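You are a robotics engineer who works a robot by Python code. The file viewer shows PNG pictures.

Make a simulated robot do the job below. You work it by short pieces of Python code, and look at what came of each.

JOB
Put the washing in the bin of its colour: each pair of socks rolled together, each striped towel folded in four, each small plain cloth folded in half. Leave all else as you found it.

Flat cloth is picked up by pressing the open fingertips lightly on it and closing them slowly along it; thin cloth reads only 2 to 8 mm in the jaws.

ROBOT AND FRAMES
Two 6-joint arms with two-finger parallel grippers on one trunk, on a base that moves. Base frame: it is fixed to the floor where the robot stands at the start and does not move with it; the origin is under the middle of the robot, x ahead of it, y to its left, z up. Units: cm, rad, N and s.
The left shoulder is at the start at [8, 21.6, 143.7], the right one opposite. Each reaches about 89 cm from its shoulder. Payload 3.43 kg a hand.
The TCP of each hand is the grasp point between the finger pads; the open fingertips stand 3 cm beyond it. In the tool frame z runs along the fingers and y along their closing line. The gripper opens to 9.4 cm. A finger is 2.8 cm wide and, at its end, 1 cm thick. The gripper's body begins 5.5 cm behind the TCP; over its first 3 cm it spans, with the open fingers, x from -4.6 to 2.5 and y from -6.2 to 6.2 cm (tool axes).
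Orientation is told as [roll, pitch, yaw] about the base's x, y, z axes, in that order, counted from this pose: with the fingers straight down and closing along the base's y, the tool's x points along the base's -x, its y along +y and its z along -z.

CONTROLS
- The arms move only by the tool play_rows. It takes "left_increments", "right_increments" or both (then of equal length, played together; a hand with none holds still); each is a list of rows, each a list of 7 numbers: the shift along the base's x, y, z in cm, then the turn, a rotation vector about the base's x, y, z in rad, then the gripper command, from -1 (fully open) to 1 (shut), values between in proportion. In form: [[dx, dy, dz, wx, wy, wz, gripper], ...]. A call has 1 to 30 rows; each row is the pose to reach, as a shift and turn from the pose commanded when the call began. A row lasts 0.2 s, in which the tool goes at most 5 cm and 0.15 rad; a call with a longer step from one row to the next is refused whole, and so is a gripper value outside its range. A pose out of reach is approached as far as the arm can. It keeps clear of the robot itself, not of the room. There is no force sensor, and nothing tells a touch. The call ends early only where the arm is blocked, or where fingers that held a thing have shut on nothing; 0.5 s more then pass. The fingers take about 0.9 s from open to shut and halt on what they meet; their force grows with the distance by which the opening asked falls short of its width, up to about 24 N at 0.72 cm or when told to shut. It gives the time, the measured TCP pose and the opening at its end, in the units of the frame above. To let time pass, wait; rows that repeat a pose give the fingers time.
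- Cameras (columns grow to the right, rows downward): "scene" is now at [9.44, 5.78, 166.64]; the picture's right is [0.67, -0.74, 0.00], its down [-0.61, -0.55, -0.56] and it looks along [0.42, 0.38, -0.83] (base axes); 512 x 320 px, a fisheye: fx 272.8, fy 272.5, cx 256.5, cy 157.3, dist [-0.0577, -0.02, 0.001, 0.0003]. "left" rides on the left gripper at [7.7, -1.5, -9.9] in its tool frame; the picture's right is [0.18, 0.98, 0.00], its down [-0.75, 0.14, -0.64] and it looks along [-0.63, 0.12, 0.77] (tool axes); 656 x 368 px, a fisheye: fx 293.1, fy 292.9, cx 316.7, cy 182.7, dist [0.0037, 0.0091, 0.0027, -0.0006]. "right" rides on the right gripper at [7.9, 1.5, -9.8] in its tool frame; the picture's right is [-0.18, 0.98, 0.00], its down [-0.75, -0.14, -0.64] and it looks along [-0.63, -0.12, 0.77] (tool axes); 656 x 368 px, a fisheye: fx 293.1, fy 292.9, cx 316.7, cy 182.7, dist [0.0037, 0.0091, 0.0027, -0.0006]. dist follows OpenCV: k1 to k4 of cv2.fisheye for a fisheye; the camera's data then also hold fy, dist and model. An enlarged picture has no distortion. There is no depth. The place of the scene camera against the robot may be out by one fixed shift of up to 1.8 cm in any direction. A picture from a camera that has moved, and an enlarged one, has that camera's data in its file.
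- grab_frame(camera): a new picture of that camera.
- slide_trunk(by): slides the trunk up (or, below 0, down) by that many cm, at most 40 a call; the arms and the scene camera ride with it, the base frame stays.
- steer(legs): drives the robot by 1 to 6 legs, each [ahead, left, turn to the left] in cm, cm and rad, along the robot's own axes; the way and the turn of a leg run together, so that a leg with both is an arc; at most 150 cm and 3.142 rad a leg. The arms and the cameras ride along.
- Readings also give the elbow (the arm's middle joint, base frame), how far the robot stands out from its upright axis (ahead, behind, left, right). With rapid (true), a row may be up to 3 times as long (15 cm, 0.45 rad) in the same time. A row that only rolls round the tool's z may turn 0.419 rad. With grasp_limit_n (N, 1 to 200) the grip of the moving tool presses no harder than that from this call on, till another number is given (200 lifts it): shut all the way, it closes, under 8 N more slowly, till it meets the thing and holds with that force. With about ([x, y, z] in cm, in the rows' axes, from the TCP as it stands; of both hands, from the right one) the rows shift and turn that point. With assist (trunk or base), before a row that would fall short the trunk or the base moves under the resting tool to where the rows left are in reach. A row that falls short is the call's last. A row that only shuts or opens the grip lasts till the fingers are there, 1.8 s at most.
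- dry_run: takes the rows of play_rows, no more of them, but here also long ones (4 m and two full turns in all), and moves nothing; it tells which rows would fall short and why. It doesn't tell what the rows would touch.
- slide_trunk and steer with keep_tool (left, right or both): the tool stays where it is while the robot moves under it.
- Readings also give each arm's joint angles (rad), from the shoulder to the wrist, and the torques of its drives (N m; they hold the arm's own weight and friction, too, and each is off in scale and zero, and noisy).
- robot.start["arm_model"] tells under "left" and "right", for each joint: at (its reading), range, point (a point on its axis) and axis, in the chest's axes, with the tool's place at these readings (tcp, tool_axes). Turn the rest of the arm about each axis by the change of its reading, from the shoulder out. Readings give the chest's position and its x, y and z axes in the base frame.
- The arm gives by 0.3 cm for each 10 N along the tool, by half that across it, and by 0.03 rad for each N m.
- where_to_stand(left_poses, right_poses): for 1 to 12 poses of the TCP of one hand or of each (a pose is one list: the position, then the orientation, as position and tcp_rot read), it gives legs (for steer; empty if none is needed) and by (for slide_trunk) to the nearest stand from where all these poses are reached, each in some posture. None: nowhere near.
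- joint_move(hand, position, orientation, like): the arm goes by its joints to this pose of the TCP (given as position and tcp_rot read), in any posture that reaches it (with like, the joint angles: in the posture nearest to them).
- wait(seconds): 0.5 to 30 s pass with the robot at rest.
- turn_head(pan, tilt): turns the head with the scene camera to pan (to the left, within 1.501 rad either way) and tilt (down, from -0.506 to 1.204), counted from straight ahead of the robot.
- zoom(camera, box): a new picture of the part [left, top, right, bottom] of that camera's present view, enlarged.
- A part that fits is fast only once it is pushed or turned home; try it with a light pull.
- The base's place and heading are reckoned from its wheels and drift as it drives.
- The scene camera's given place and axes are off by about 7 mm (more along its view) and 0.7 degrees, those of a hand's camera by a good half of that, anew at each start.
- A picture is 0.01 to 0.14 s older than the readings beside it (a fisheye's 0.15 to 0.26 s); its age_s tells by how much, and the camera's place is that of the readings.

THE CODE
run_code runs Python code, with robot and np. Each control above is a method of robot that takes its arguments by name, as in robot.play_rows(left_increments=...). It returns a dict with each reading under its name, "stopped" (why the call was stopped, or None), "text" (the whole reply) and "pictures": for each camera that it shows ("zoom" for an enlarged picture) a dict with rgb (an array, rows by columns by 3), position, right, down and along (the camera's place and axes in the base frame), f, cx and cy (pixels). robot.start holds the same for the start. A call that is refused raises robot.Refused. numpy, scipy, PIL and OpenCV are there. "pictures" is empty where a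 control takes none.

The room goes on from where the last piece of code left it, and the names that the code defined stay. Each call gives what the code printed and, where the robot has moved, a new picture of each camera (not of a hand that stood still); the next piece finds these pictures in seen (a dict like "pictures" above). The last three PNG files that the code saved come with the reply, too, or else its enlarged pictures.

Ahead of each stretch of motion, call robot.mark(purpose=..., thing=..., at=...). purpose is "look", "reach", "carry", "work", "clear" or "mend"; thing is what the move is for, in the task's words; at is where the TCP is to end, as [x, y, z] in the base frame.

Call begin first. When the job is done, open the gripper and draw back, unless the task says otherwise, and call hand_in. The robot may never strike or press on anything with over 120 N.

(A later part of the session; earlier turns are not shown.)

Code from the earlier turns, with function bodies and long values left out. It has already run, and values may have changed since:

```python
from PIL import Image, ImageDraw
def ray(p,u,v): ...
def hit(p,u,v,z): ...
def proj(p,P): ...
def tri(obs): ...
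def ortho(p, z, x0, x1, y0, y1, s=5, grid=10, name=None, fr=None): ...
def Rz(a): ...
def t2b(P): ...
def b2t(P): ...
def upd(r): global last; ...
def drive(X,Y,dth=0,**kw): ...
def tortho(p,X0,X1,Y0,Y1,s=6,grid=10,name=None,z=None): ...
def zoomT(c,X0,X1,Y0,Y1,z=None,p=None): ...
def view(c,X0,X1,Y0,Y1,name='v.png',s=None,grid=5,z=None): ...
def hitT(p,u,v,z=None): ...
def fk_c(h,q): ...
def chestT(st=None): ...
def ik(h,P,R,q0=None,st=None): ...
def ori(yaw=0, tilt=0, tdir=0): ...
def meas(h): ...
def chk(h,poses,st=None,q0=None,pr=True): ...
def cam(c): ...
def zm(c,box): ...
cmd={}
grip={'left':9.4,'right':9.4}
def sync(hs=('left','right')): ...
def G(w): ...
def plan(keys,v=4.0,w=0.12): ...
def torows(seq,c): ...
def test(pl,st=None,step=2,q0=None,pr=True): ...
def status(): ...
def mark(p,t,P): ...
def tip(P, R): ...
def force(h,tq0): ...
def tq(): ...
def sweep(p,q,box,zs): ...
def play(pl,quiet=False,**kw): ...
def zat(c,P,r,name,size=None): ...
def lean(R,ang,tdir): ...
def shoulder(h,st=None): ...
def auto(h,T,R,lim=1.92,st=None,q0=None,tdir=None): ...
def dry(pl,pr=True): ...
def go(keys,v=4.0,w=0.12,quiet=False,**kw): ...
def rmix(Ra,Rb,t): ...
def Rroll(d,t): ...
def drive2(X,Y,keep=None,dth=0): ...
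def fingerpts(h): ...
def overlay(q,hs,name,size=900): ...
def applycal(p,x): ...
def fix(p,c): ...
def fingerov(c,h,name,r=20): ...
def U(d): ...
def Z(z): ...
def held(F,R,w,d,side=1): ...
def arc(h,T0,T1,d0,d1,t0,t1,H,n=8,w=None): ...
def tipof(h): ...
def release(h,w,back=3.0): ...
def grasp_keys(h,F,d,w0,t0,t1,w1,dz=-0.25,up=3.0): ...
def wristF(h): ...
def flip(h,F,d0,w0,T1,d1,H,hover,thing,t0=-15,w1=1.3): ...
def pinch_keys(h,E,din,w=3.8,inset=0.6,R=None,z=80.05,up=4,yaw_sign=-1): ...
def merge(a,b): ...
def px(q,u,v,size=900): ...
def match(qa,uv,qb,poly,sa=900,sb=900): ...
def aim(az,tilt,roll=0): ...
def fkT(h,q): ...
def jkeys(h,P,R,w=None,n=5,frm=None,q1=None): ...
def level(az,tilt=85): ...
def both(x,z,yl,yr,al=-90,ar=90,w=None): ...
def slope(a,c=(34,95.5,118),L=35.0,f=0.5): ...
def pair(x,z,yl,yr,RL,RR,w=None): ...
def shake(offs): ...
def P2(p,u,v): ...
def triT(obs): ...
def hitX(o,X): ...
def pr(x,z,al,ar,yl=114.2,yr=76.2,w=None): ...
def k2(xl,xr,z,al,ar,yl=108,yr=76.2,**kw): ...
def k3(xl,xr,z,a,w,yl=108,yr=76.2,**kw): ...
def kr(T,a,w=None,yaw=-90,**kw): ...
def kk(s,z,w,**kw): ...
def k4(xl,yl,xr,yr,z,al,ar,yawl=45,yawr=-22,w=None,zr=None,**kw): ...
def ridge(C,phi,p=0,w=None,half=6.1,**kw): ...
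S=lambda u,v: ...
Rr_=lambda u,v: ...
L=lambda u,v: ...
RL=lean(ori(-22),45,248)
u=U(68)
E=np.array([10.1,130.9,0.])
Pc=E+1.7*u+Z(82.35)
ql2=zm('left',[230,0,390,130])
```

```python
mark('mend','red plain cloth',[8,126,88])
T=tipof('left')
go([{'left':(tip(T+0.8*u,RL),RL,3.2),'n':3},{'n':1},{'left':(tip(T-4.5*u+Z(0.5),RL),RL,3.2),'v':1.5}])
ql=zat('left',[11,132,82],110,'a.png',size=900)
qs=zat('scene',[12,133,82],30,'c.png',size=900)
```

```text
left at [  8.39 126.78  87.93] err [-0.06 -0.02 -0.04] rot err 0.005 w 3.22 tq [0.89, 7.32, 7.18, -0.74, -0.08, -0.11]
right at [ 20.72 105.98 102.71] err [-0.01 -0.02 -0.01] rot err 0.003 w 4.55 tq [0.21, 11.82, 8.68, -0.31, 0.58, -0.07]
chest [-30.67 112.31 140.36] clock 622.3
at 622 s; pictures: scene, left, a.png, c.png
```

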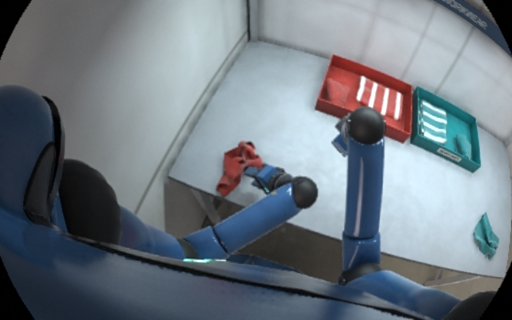

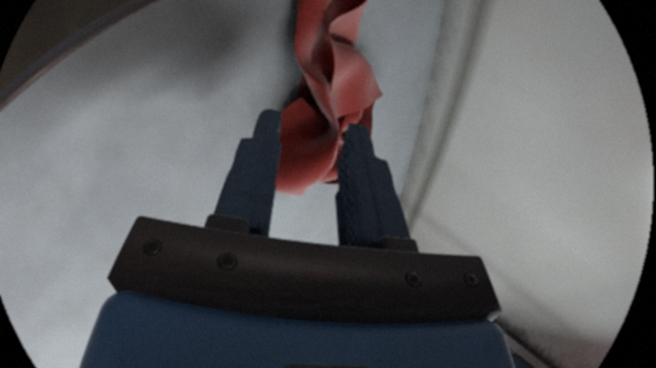

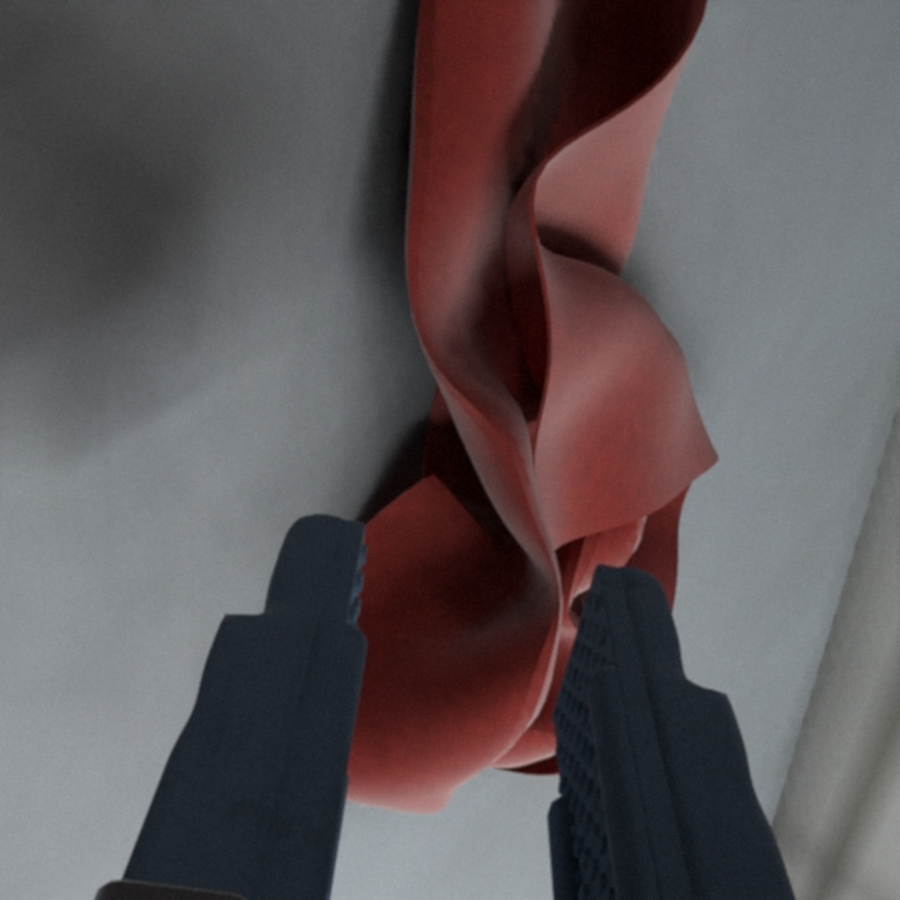

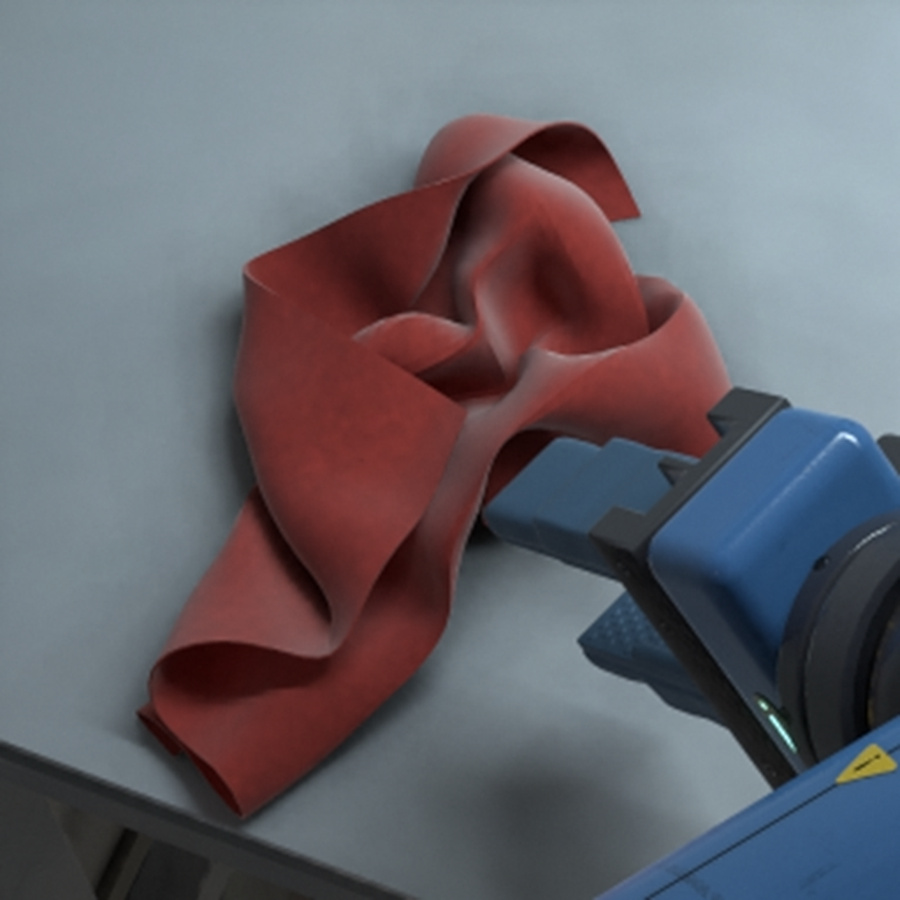

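```python
S=lambda u,v:px(qs,u,v,900);L=lambda u,v:px(ql,u,v,900)
print('P',triT([S(465,408),L(556,548)]))
print('loop',triT([S(245,270),L(717,460)]))
print('side low',triT([S(333,652),L(540,175)]))
print('Q',triT([S(639,217),L(497,768)]))
def edge_match(a,poly,Fa,Fb):
    poly=np.array(poly,float);best=(9,None)
    for i in range(len(poly)-1):
        for t in np.linspace(0,1,40):
            b=poly[i]*(1-t)+poly[i+1]*t;X,r=tri([Fa(*a),Fb(*b)])
            if r.sum()<best[0]: best=(r.sum(),np.round(b2t(X),1),np.round(b))
    return best
for a in [(430,384),(390,360),(355,338)]: print('held',edge_match(a,[(556,548),(600,532),(645,515),(690,483),(717,460)],S,L))
for a in [(450,455),(425,510),(385,565),(355,615)]: print('side',edge_match(a,[(556,548),(537,480),(540,430),(549,370),(547,300),(537,235),(540,175)],S,L))
for a in [(515,432),(485,490),(455,580),(440,635)]: print('crest',edge_match(a,[(555,660),(558,590),(500,490),(440,385),(412,300),(408,200)],S,L))
qr=zat('right',[13,134,83],60,'b.png',size=900)
```

```text
P (array([ 12.7, 133.4,  83.1]), array([0.14, 0.14]))
loop (array([ 15.1, 140.5,  82.1]), array([0.09, 0.09]))
side low (array([  5.6, 134. ,  82.6]), array([0.01, 0.01]))
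Q (array([ 20. , 131.5,  82.1]), array([0.32, 0.32]))
held (np.float64(0.008581636285287362), array([ 13.3, 134.5,  82.8]), array([579., 540.]))
held (np.float64(0.0027533271612753237), array([ 13.4, 135.6,  83. ]), array([623., 523.]))
held (np.float64(0.006124598622674794), array([ 13.7, 136.7,  83.1]), array([655., 508.]))
side (np.float64(0.011378976584963368), array([ 11.4, 133.1,  83.2]), array([547., 515.]))
side (np.float64(0.008038899487169196), array([  9.8, 133.2,  83.1]), array([539., 443.]))
side (np.float64(0.009996961738314686), array([  8.1, 133.6,  83. ]), array([548., 345.]))
side (np.float64(0.0024763660895633717), array([  6.7, 133.8,  82.6]), array([540., 252.]))
crest (np.float64(0.00112079023859864), array([ 11.8, 131.4,  85.1]), array([557., 622.]))
crest (np.float64(0.006253965167568138), array([ 10.5, 131.7,  84. ]), array([525., 534.]))
crest (np.float64(0.010886435677835427), array([  8.6, 131.9,  82.2]), array([449., 401.]))
crest (np.float64(0.003975582048744526), array([  7.2, 131.8,  81.8]), array([419., 322.]))
at 622 s; pictures: b.png
```

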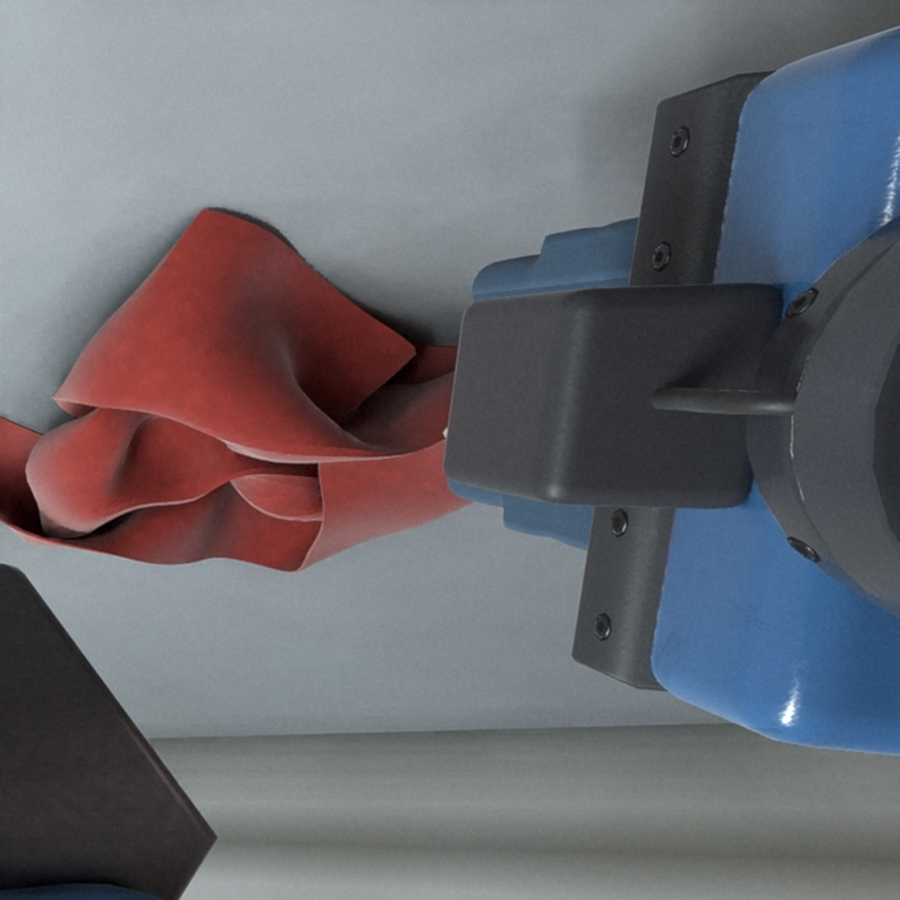

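```python
mark('reach','red plain cloth',[11.5,135.2,85.4])
RL=ori(73);Rm=lean(ori(20),22,248)
ks=pinch_keys('left',(13.15,134.75),163,w=3.1,inset=-0.8,R=RL,z=82.4,up=3)
go([{'left':(tip([10,131,88],Rm),Rm,3.1)}]+ks[:2],w=0.14)
ql=zat('left',tipof('left'),90,'a.png',size=900)
qr=zat('right',[13,134,83],40,'b.png',size=900)
qs=zat('scene',[12,134,83],20,'c.png',size=900)
```

```text
left at [ 12.38 134.88  85.39] err [-0.05 -0.09 -0.01] rot err 0.004 w 3.02 tq [0.47, 8.48, 7.25, 0.06, -0.05, -0.05]
right at [ 20.71 105.97 102.71] err [-0.02 -0.03 -0.01] rot err 0.003 w 4.55 tq [0.05, 11.84, 8.56, -0.34, 0.59, -0.08]
chest [-30.67 112.31 140.36] clock 626.4
at 626 s; pictures: scene, left, a.png, b.png, c.png
```

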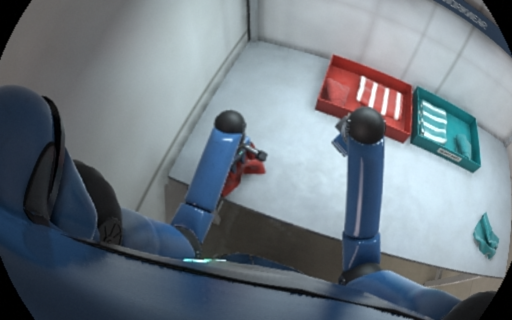

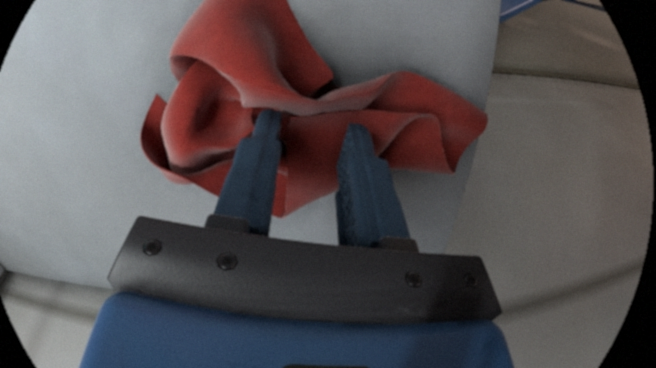

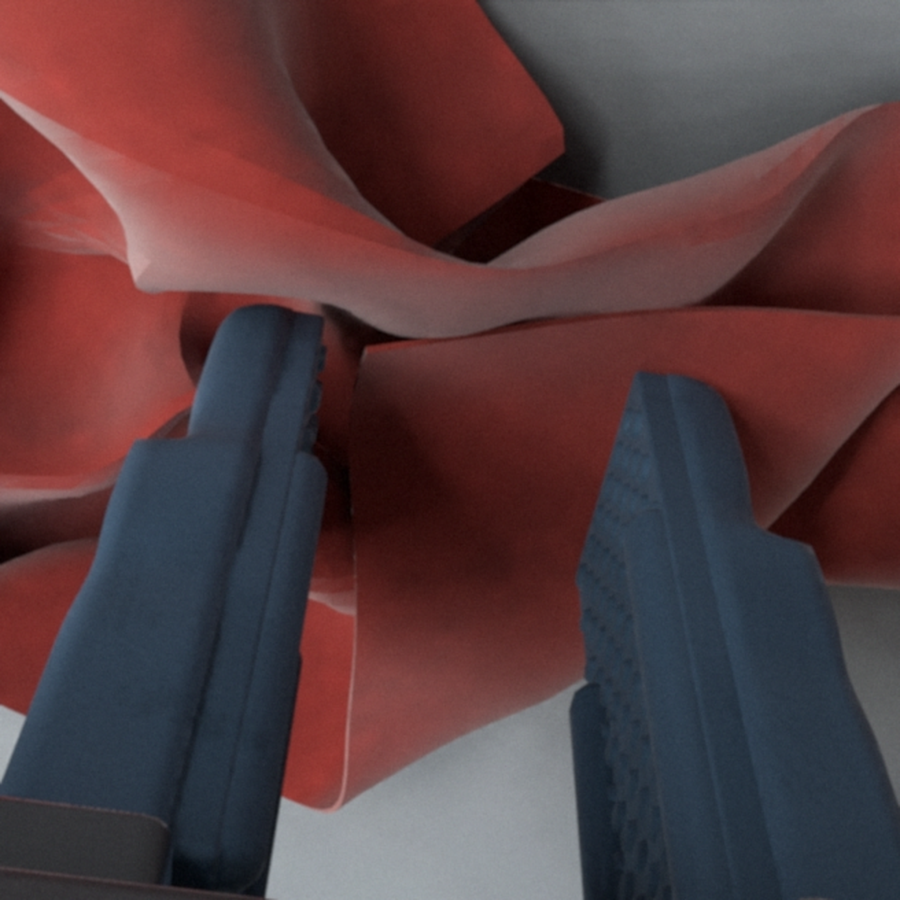

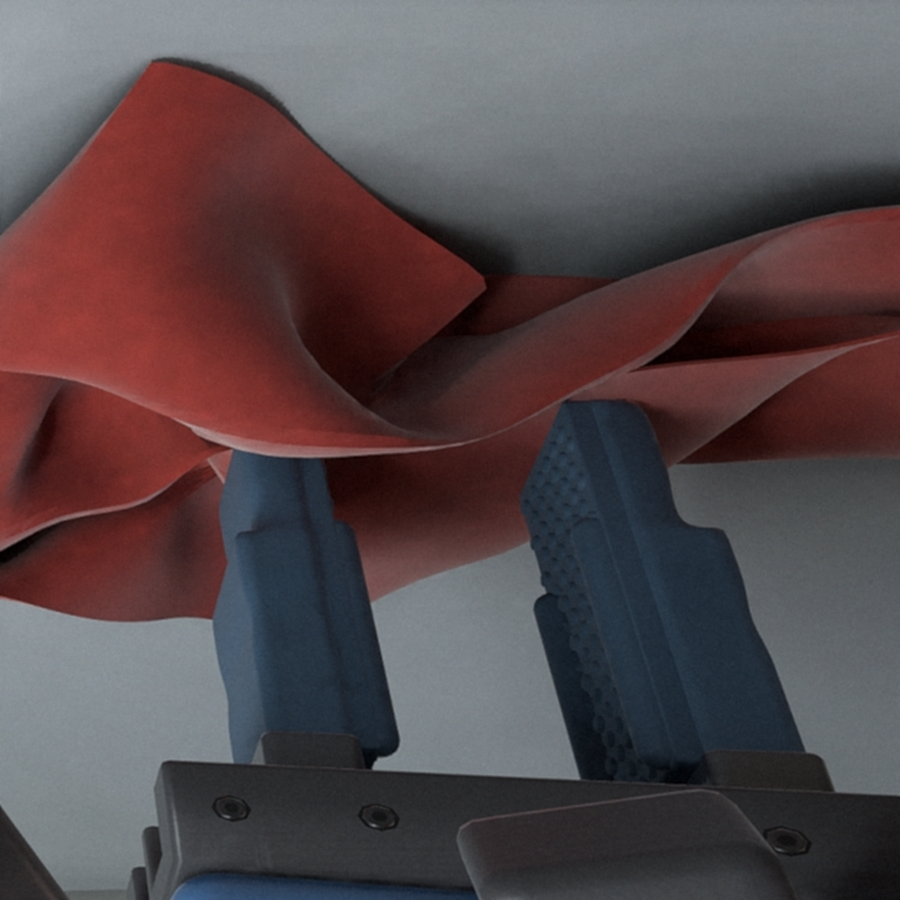

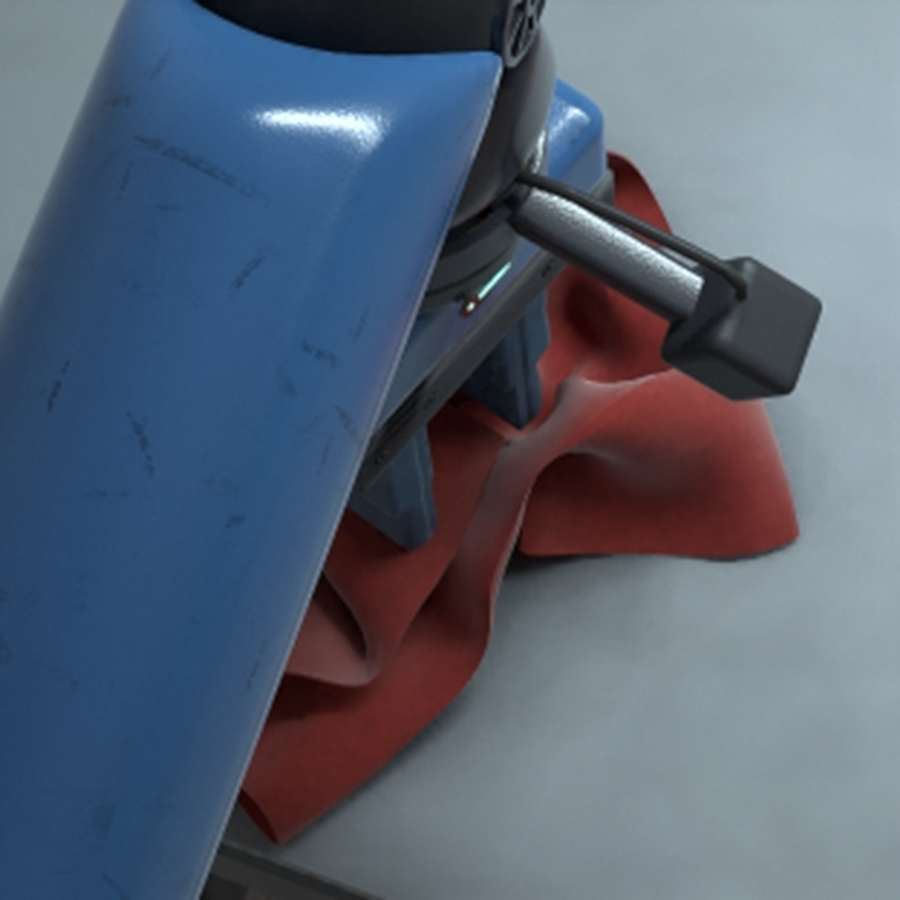

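```python
print('P',triT([px(ql,364,348),px(qs,510,440)]))
F=np.array([13.15,134.85,82.6])+2.3*U(163)
RL=lean(ori(73),24,-17)
go([{'left':(held(F,RL,3.1,163),RL,3.1),'n':3},{'left':(held(F+Z(0.1),RL,0.3,163),RL,0),'n':6},{'n':2},{'left':(held(F+Z(3.5)+np.array([0,1,0]),RL,0.3,163),RL,0),'n':3}])
ql=zat('left',tipof('left'),110,'a.png',size=900)
qr=zat('right',[13,134,83],60,'b.png',size=900)
qs=zat('scene',[12,134,83],30,'c.png',size=900)
```

```text
P (array([ 13.2, 133.2,  82.4]), array([0.1, 0.1]))
left hand would fall short: row 7, 8, 9, 10, 11, 12, 13, 14, 15 (row 7: joint 5 at its end (1 is at the shoulder); short by 0.5 cm and 0.0 rad; the last pose is in reach with the trunk moved by 5.0 cm; with assist the robot looks for a place from which the rows are in reach)
left 15 rows; short: [(4, 0.1), (6, 0.5), (8, 0.8), (10, 0.9), (12, 1.3), (14, 3.6)] 
   min [-0.04  0.06  1.37 -0.14 -2.01  1.23] max [ 0.01  0.24  1.66 -0.04 -1.83  1.28]
Traceback (most recent call last):
  File "code179", line 4, in <module>
    go([{'left':(held(F,RL,3.1,163),RL,3.1),'n':3},{'left':(held(F+Z(0.1),RL,0.3,163),RL,0),'n':6},{'n':2},{'left':(held(F+Z(3.5)+np.array([0,1,0]),RL,0.3,163),RL,0),'n':3}])
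    ~~^^^^^^^^^^^^^^^^^^^^^^^^^^^^^^^^^^^^^^^^^^^^^^^^^^^^^^^^^^^^^^^^^^^^^^^^^^^^^^^^^^^^^^^^^^^^^^^^^^^^^^^^^^^^^^^^^^^^^^^^^^^^^^^^^^^^^^^^^^^^^^^^^^^^^^^^^^^^^^^^^^^^^^^^
  File "code35", line 6, in go
    print(r['text']);test(pl);raise Exception('not played')
                              ^^^^^^^^^^^^^^^^^^^^^^^^^^^^^
Exception: not played
at 626 s; pictures: scene
```

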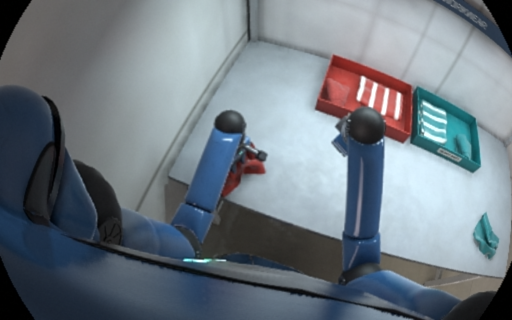

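```python
F=np.array([13.15,134.85,82.5])+2.3*U(163)
RL=lean(ori(73),17,-17);R2=lean(ori(70),4,-17)
go([{'left':(held(F,RL,3.1,163),RL,3.1),'n':3},{'left':(held(F-Z(0.15),RL,0.3,163),RL,0),'n':6},{'n':2},{'left':(held(F+Z(3.5)+np.array([0,1,0]),R2,0.3,163),R2,0),'n':3}])
ql=zat('left',tipof('left'),110,'a.png',size=900)
qr=zat('right',[13,134,83],60,'b.png',size=900)
qs=zat('scene',[12,134,83],30,'c.png',size=900)
```

```text
left at [ 11.27 136.38  89.05] err [-0.02 -0.03  0.07] rot err 0.003 w 0.22 tq [0.76, 7.77, 7.36, 0.09, -0.06, -0.11]
right at [ 20.69 105.97 102.72] err [-0.04 -0.03  0.  ] rot err 0.003 w 4.55 tq [-0.1, 11.86, 8.74, -0.38, 0.55, -0.07]
chest [-30.69 112.32 140.35] clock 629.7
at 630 s; pictures: scene, left, a.png, b.png, c.png
```

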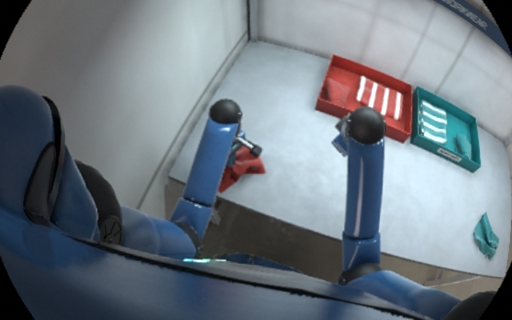

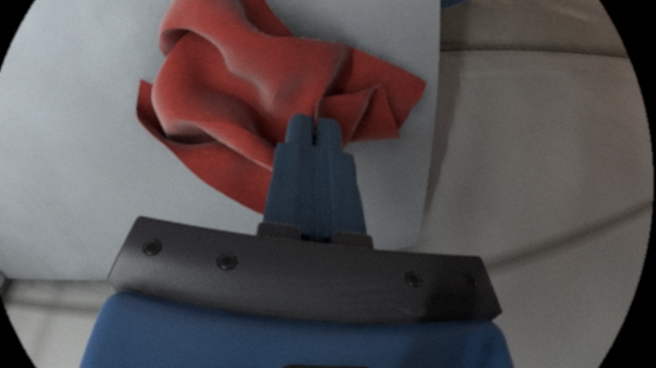

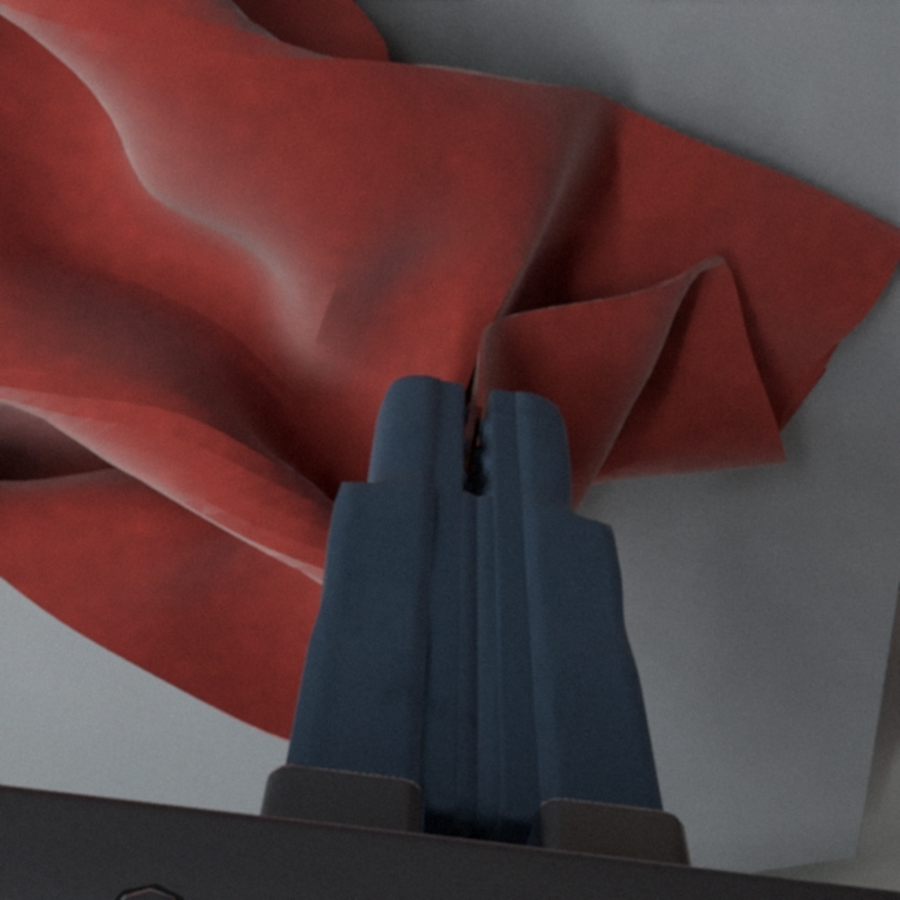

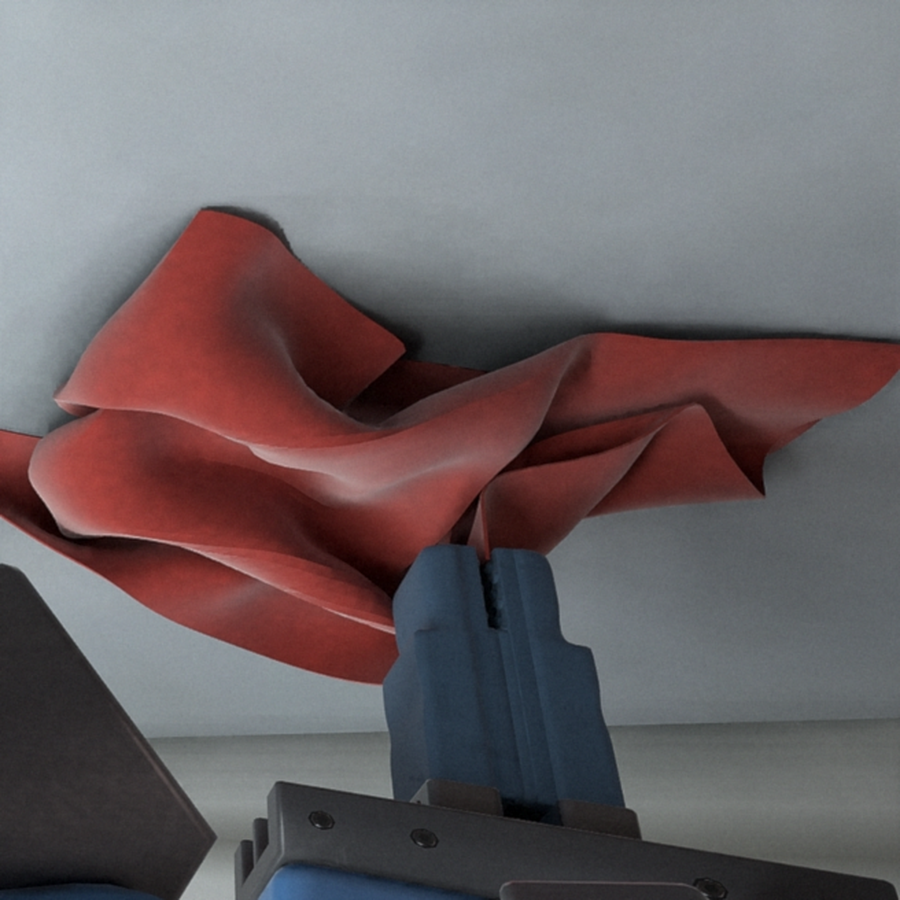

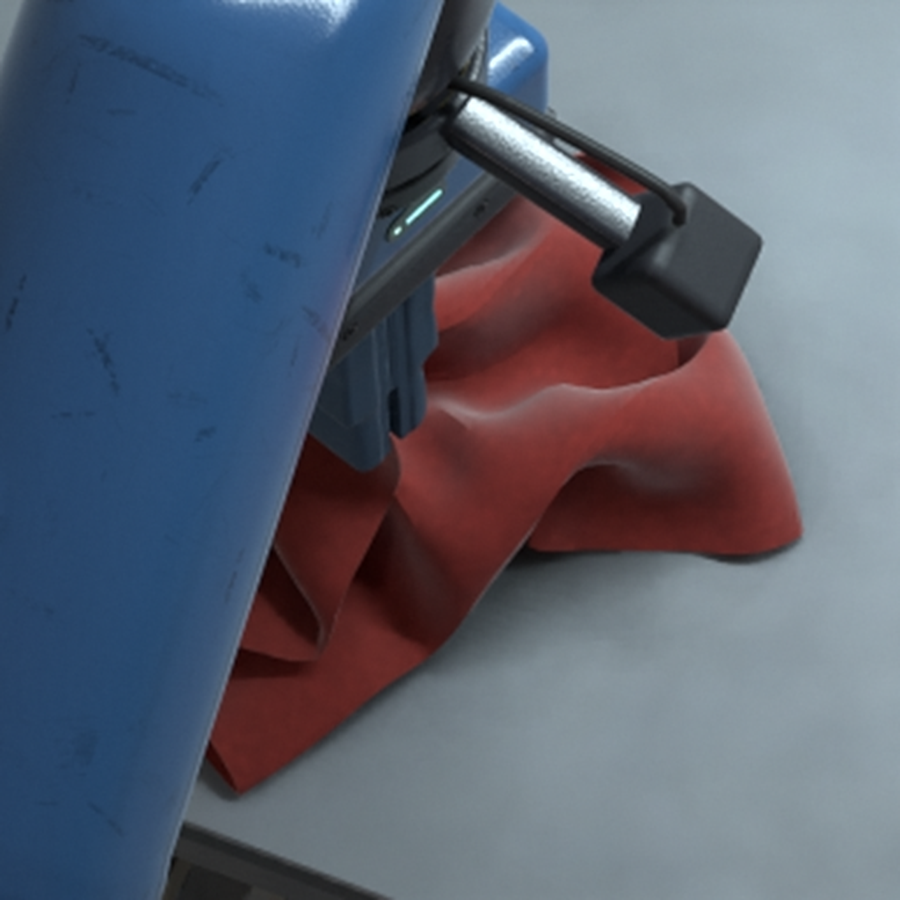

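```python
mark('work','red plain cloth',[9,141,92])
R3=lean(ori(30),6,180)
go([{'left':(tip([9.5,140,89.5],R3),R3,0),'v':1.5}])
ql=zat('left',tipof('left'),120,'a.png',size=900)
qr=zat('right',[12,136,85],60,'b.png',size=900)
qs=zat('scene',[12,135,84],32,'c.png',size=900)
```

```text
left at [  9.17 140.05  92.5 ] err [-0.02  0.05  0.02] rot err 0.006 w 0.22 tq [0.67, 6.88, 7.29, 0.13, 0.06, -0.08]
right at [ 20.73 105.97 102.71] err [ 0.   -0.03 -0.01] rot err 0.003 w 4.55 tq [0.02, 11.89, 8.65, -0.32, 0.56, -0.06]
chest [-30.65 112.31 140.36] clock 632.3
at 632 s; pictures: scene, left, a.png, b.png, c.png
```

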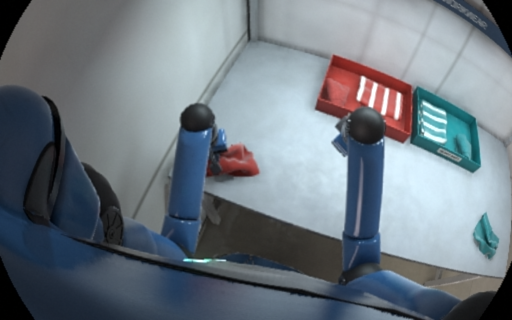

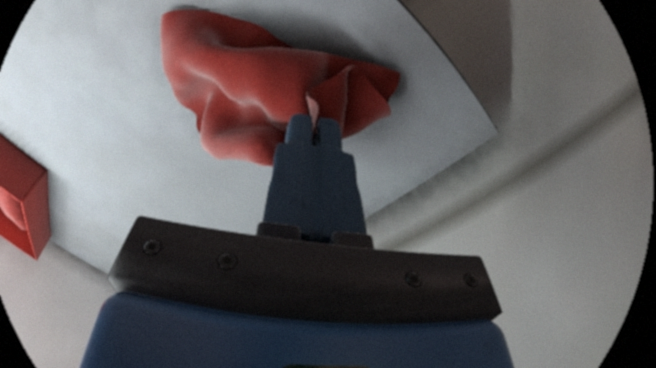

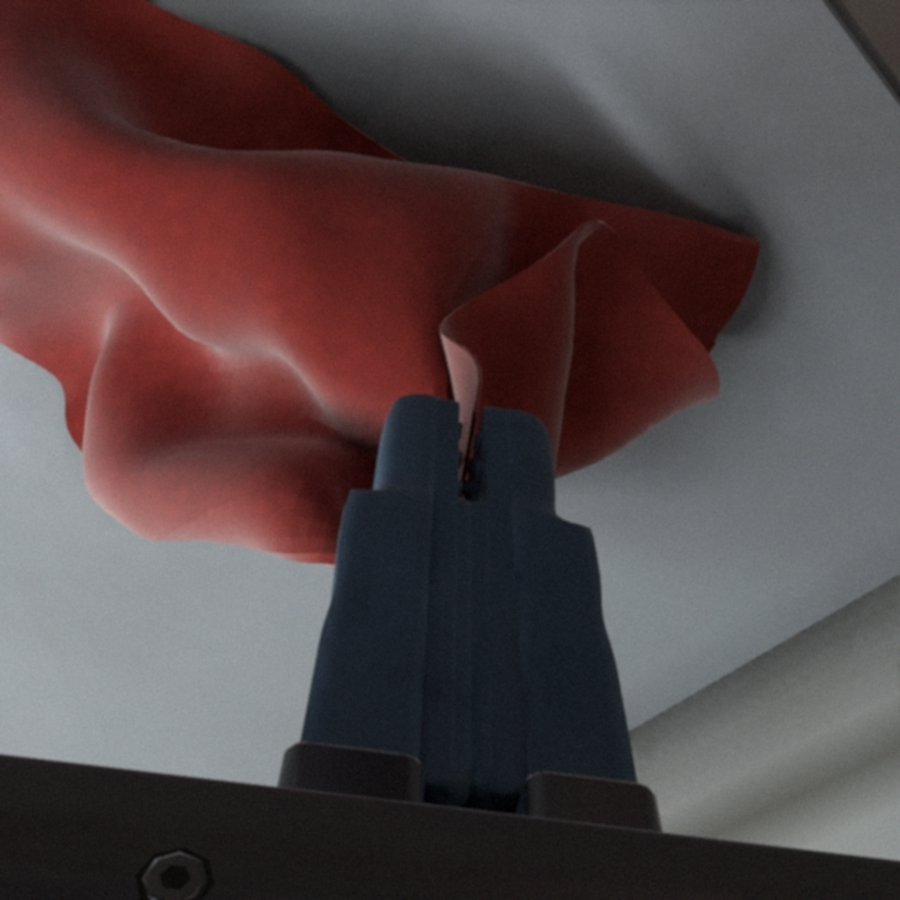

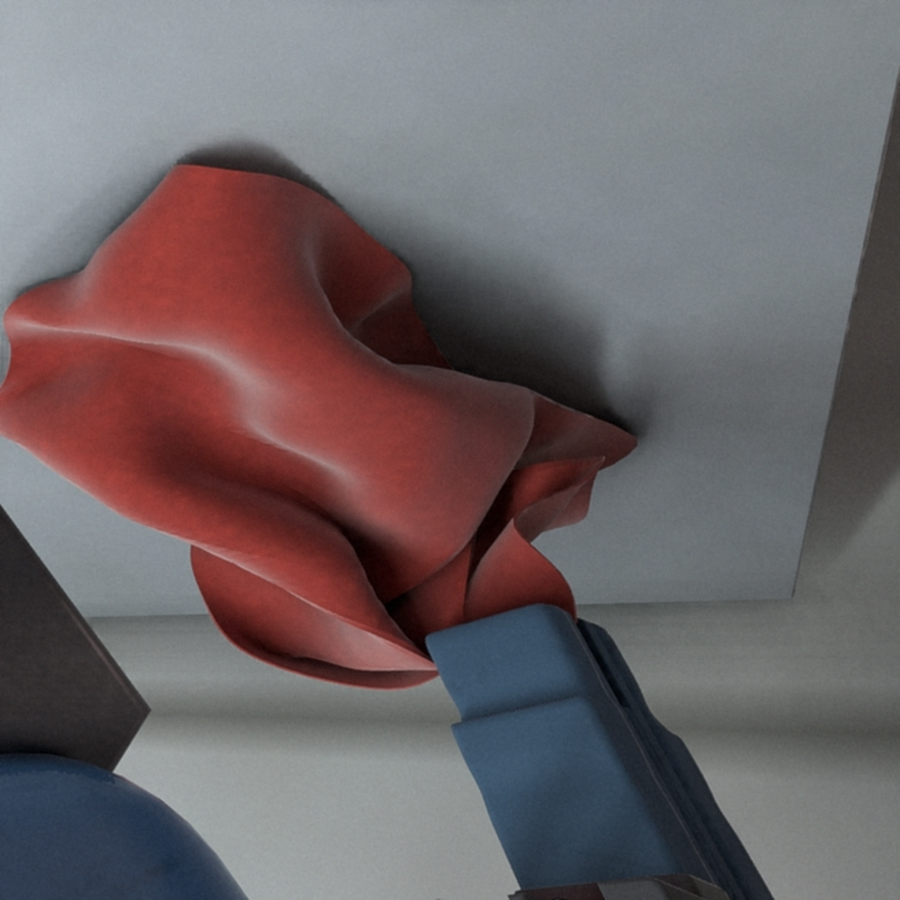

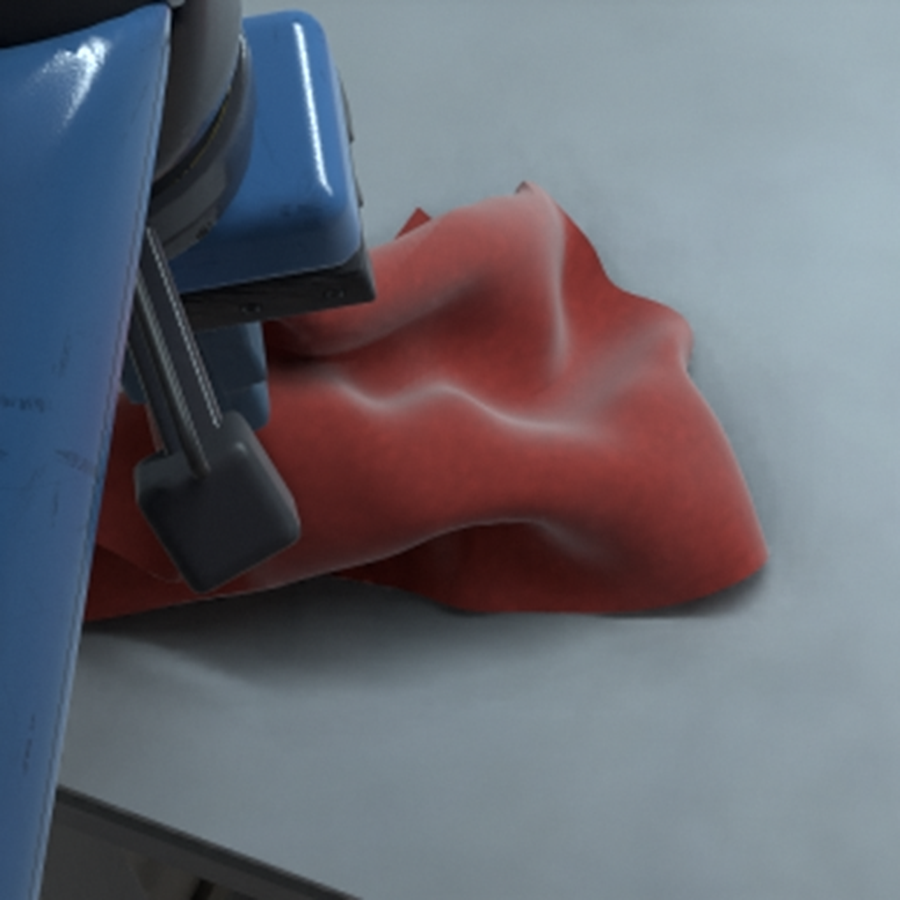

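```python
mark('mend','red plain cloth',[16,124,110])
R3=lean(ori(0),22,180);R4=lean(ori(-30),28,180)
RR=lean(ori(90),35,260)
go([{'left':(tip([12,136,101],R3),R3,0),'v':2.5,'right':(tip([20,102,97],lean(ori(75),28,210)),lean(ori(75),28,210),4.5)},{'left':(tip([16,124,107],R4),R4,0),'right':(tip([17,103,91],RR),RR,4.5),'v':2.5}])
upd(robot.turn_head(pan=0.1,tilt=1.1))
qs=zat('scene',[16,124,96],50,'a.png',size=900)
qr=zat('right',[16,124,95],130,'b.png',size=900)
Image.fromarray(cam('left')['rgb']).resize((1312,736),Image.LANCZOS).save('c.png')
```

```text
left at [ 14.55 124.   109.47] err [-0.04  0.   -0.18] rot err 0.005 w 0.22 tq [0.85, 8.41, 6.11, -0.01, 0.69, -0.01]
right at [ 16.72 101.29  93.47] err [ 0.02 -0.02  0.01] rot err 0.003 w 4.55 tq [-0.4, 9.55, 9.4, 0.58, 0.17, -0.01]
chest [-30.66 112.3  140.36] clock 635.2
at 638 s; pictures: scene, right, left, a.png, b.png, c.png
```

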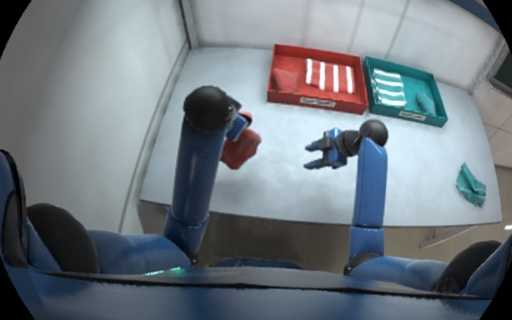

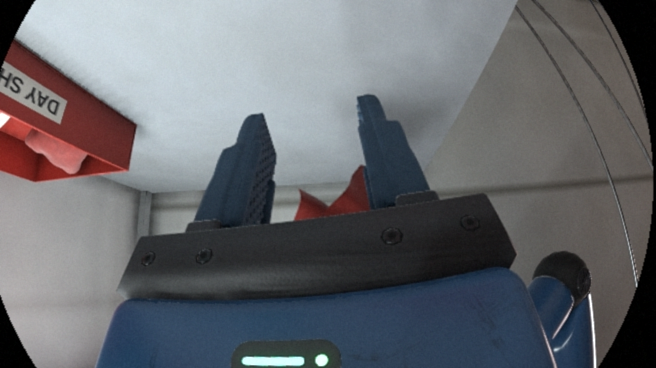

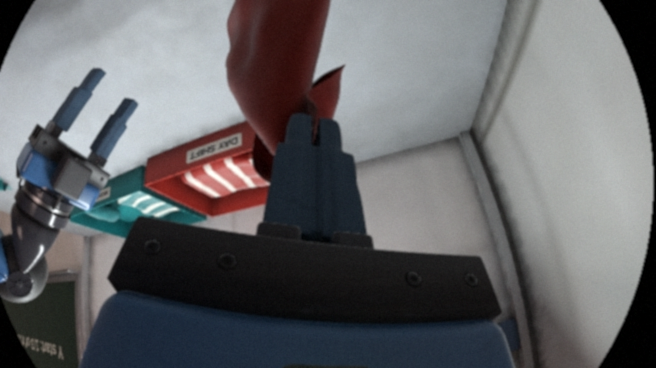

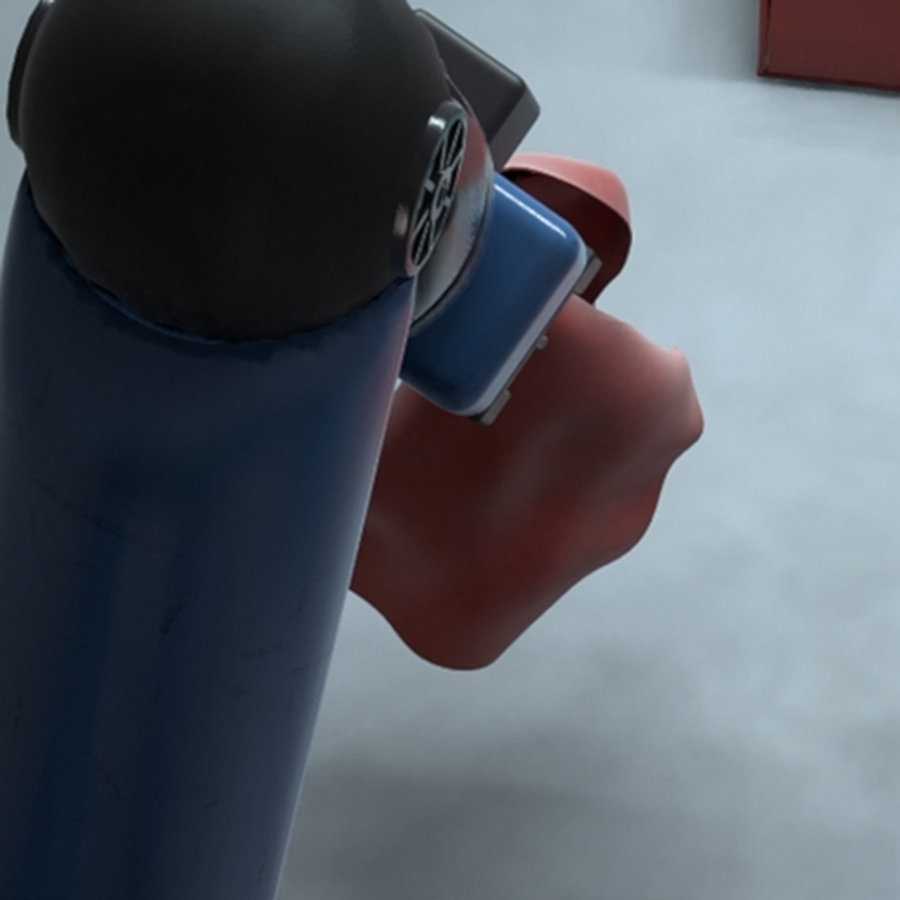

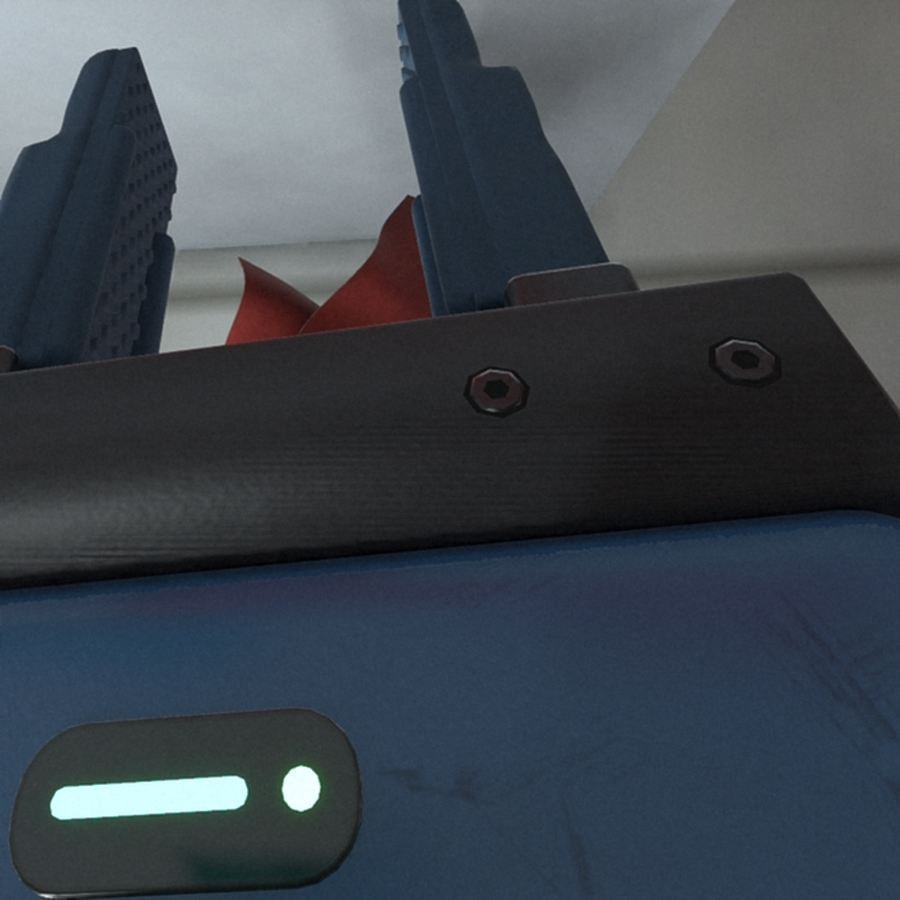

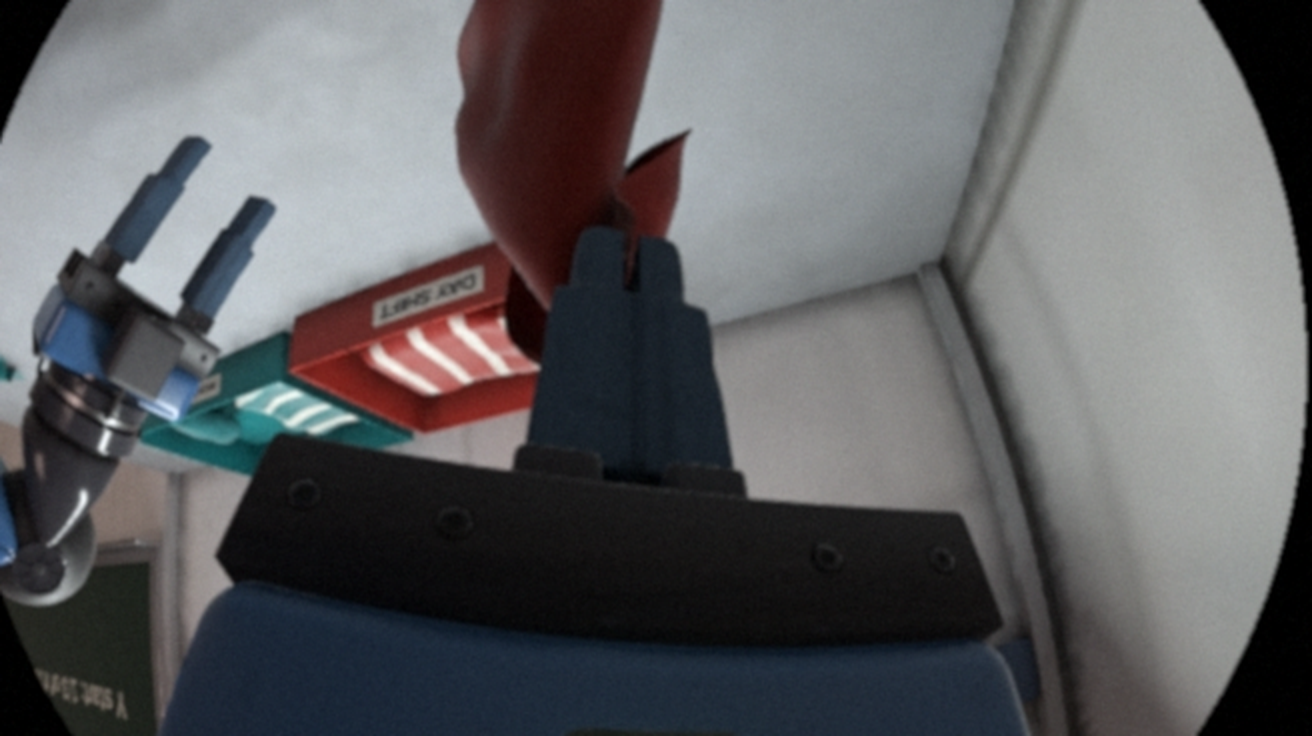

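```python
import inspect
status()
print(cmd, grip)
```

```text
left at [ 14.54 124.04 109.46] err [-0.06  0.04 -0.19] rot err 0.004 w 0.22 tq [0.35, 8.89, 5.73, -0.08, 0.57, -0.06]
right at [ 16.7  101.3   93.46] err [-0. -0.  0.] rot err 0.002 w 4.55 tq [0.07, 10.19, 9.09, 0.69, 0.2, -0.05]
chest [-30.66 112.31 140.36] clock 636.4
{'left': (array([ 14.59, 124.  , 109.65]), array([[-0.76,  0.44,  0.47],
       [ 0.5 ,  0.87, -0.  ],
       [-0.41,  0.23, -0.88]])), 'right': (array([ 16.7 , 101.31,  93.46]), array([[ 0.03, -0.99,  0.1 ],
       [-0.82,  0.03,  0.56],
       [-0.56, -0.1 , -0.82]]))} {'left': np.float64(0.0), 'right': np.float64(4.5)}
at 638 s; pictures: none, as the robot has not moved
```

```python
from PIL import Image
ps={}
for c in ['scene','left','right']:
    p=cam(c); ps[c]=p
    im=Image.fromarray(p['rgb']); im=im.resize((im.width*2,im.height*2),Image.LANCZOS); im.save(c+'2.png')
print(tipof('left'),tipof('right'))
import dis
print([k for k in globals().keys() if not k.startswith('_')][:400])
```

```text
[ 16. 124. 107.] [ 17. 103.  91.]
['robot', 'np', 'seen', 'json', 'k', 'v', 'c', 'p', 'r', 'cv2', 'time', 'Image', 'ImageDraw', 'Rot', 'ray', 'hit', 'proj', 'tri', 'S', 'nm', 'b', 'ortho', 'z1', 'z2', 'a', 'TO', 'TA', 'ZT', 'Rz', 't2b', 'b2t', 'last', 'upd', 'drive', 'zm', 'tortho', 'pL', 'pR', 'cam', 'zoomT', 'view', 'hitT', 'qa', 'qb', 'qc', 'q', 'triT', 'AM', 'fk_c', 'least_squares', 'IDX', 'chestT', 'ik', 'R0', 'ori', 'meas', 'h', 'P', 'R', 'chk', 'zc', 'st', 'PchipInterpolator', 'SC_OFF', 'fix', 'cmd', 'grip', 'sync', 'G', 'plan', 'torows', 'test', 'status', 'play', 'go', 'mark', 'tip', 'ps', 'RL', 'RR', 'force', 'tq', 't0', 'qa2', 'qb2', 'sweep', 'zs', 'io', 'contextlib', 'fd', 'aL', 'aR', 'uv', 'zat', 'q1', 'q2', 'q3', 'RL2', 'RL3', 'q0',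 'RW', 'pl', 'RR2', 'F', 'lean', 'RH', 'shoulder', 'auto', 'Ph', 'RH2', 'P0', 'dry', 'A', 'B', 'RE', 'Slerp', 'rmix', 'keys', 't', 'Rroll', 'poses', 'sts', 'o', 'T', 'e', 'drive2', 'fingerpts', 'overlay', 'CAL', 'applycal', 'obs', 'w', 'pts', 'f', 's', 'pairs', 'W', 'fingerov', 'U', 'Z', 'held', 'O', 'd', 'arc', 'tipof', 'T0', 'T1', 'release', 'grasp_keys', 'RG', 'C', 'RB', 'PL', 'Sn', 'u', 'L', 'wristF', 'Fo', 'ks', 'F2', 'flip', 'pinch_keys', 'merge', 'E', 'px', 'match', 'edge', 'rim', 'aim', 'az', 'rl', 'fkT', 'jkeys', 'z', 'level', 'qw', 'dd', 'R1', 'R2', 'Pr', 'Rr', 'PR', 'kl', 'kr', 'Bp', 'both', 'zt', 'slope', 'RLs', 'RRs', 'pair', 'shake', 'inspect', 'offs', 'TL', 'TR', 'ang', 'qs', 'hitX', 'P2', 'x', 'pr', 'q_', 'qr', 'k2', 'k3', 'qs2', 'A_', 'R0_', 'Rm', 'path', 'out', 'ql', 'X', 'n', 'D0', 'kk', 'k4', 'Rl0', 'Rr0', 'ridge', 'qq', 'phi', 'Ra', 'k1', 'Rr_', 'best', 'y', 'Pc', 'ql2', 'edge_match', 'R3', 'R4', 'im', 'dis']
at 639 s; pictures: scene2.png, left2.png, right2.png
```

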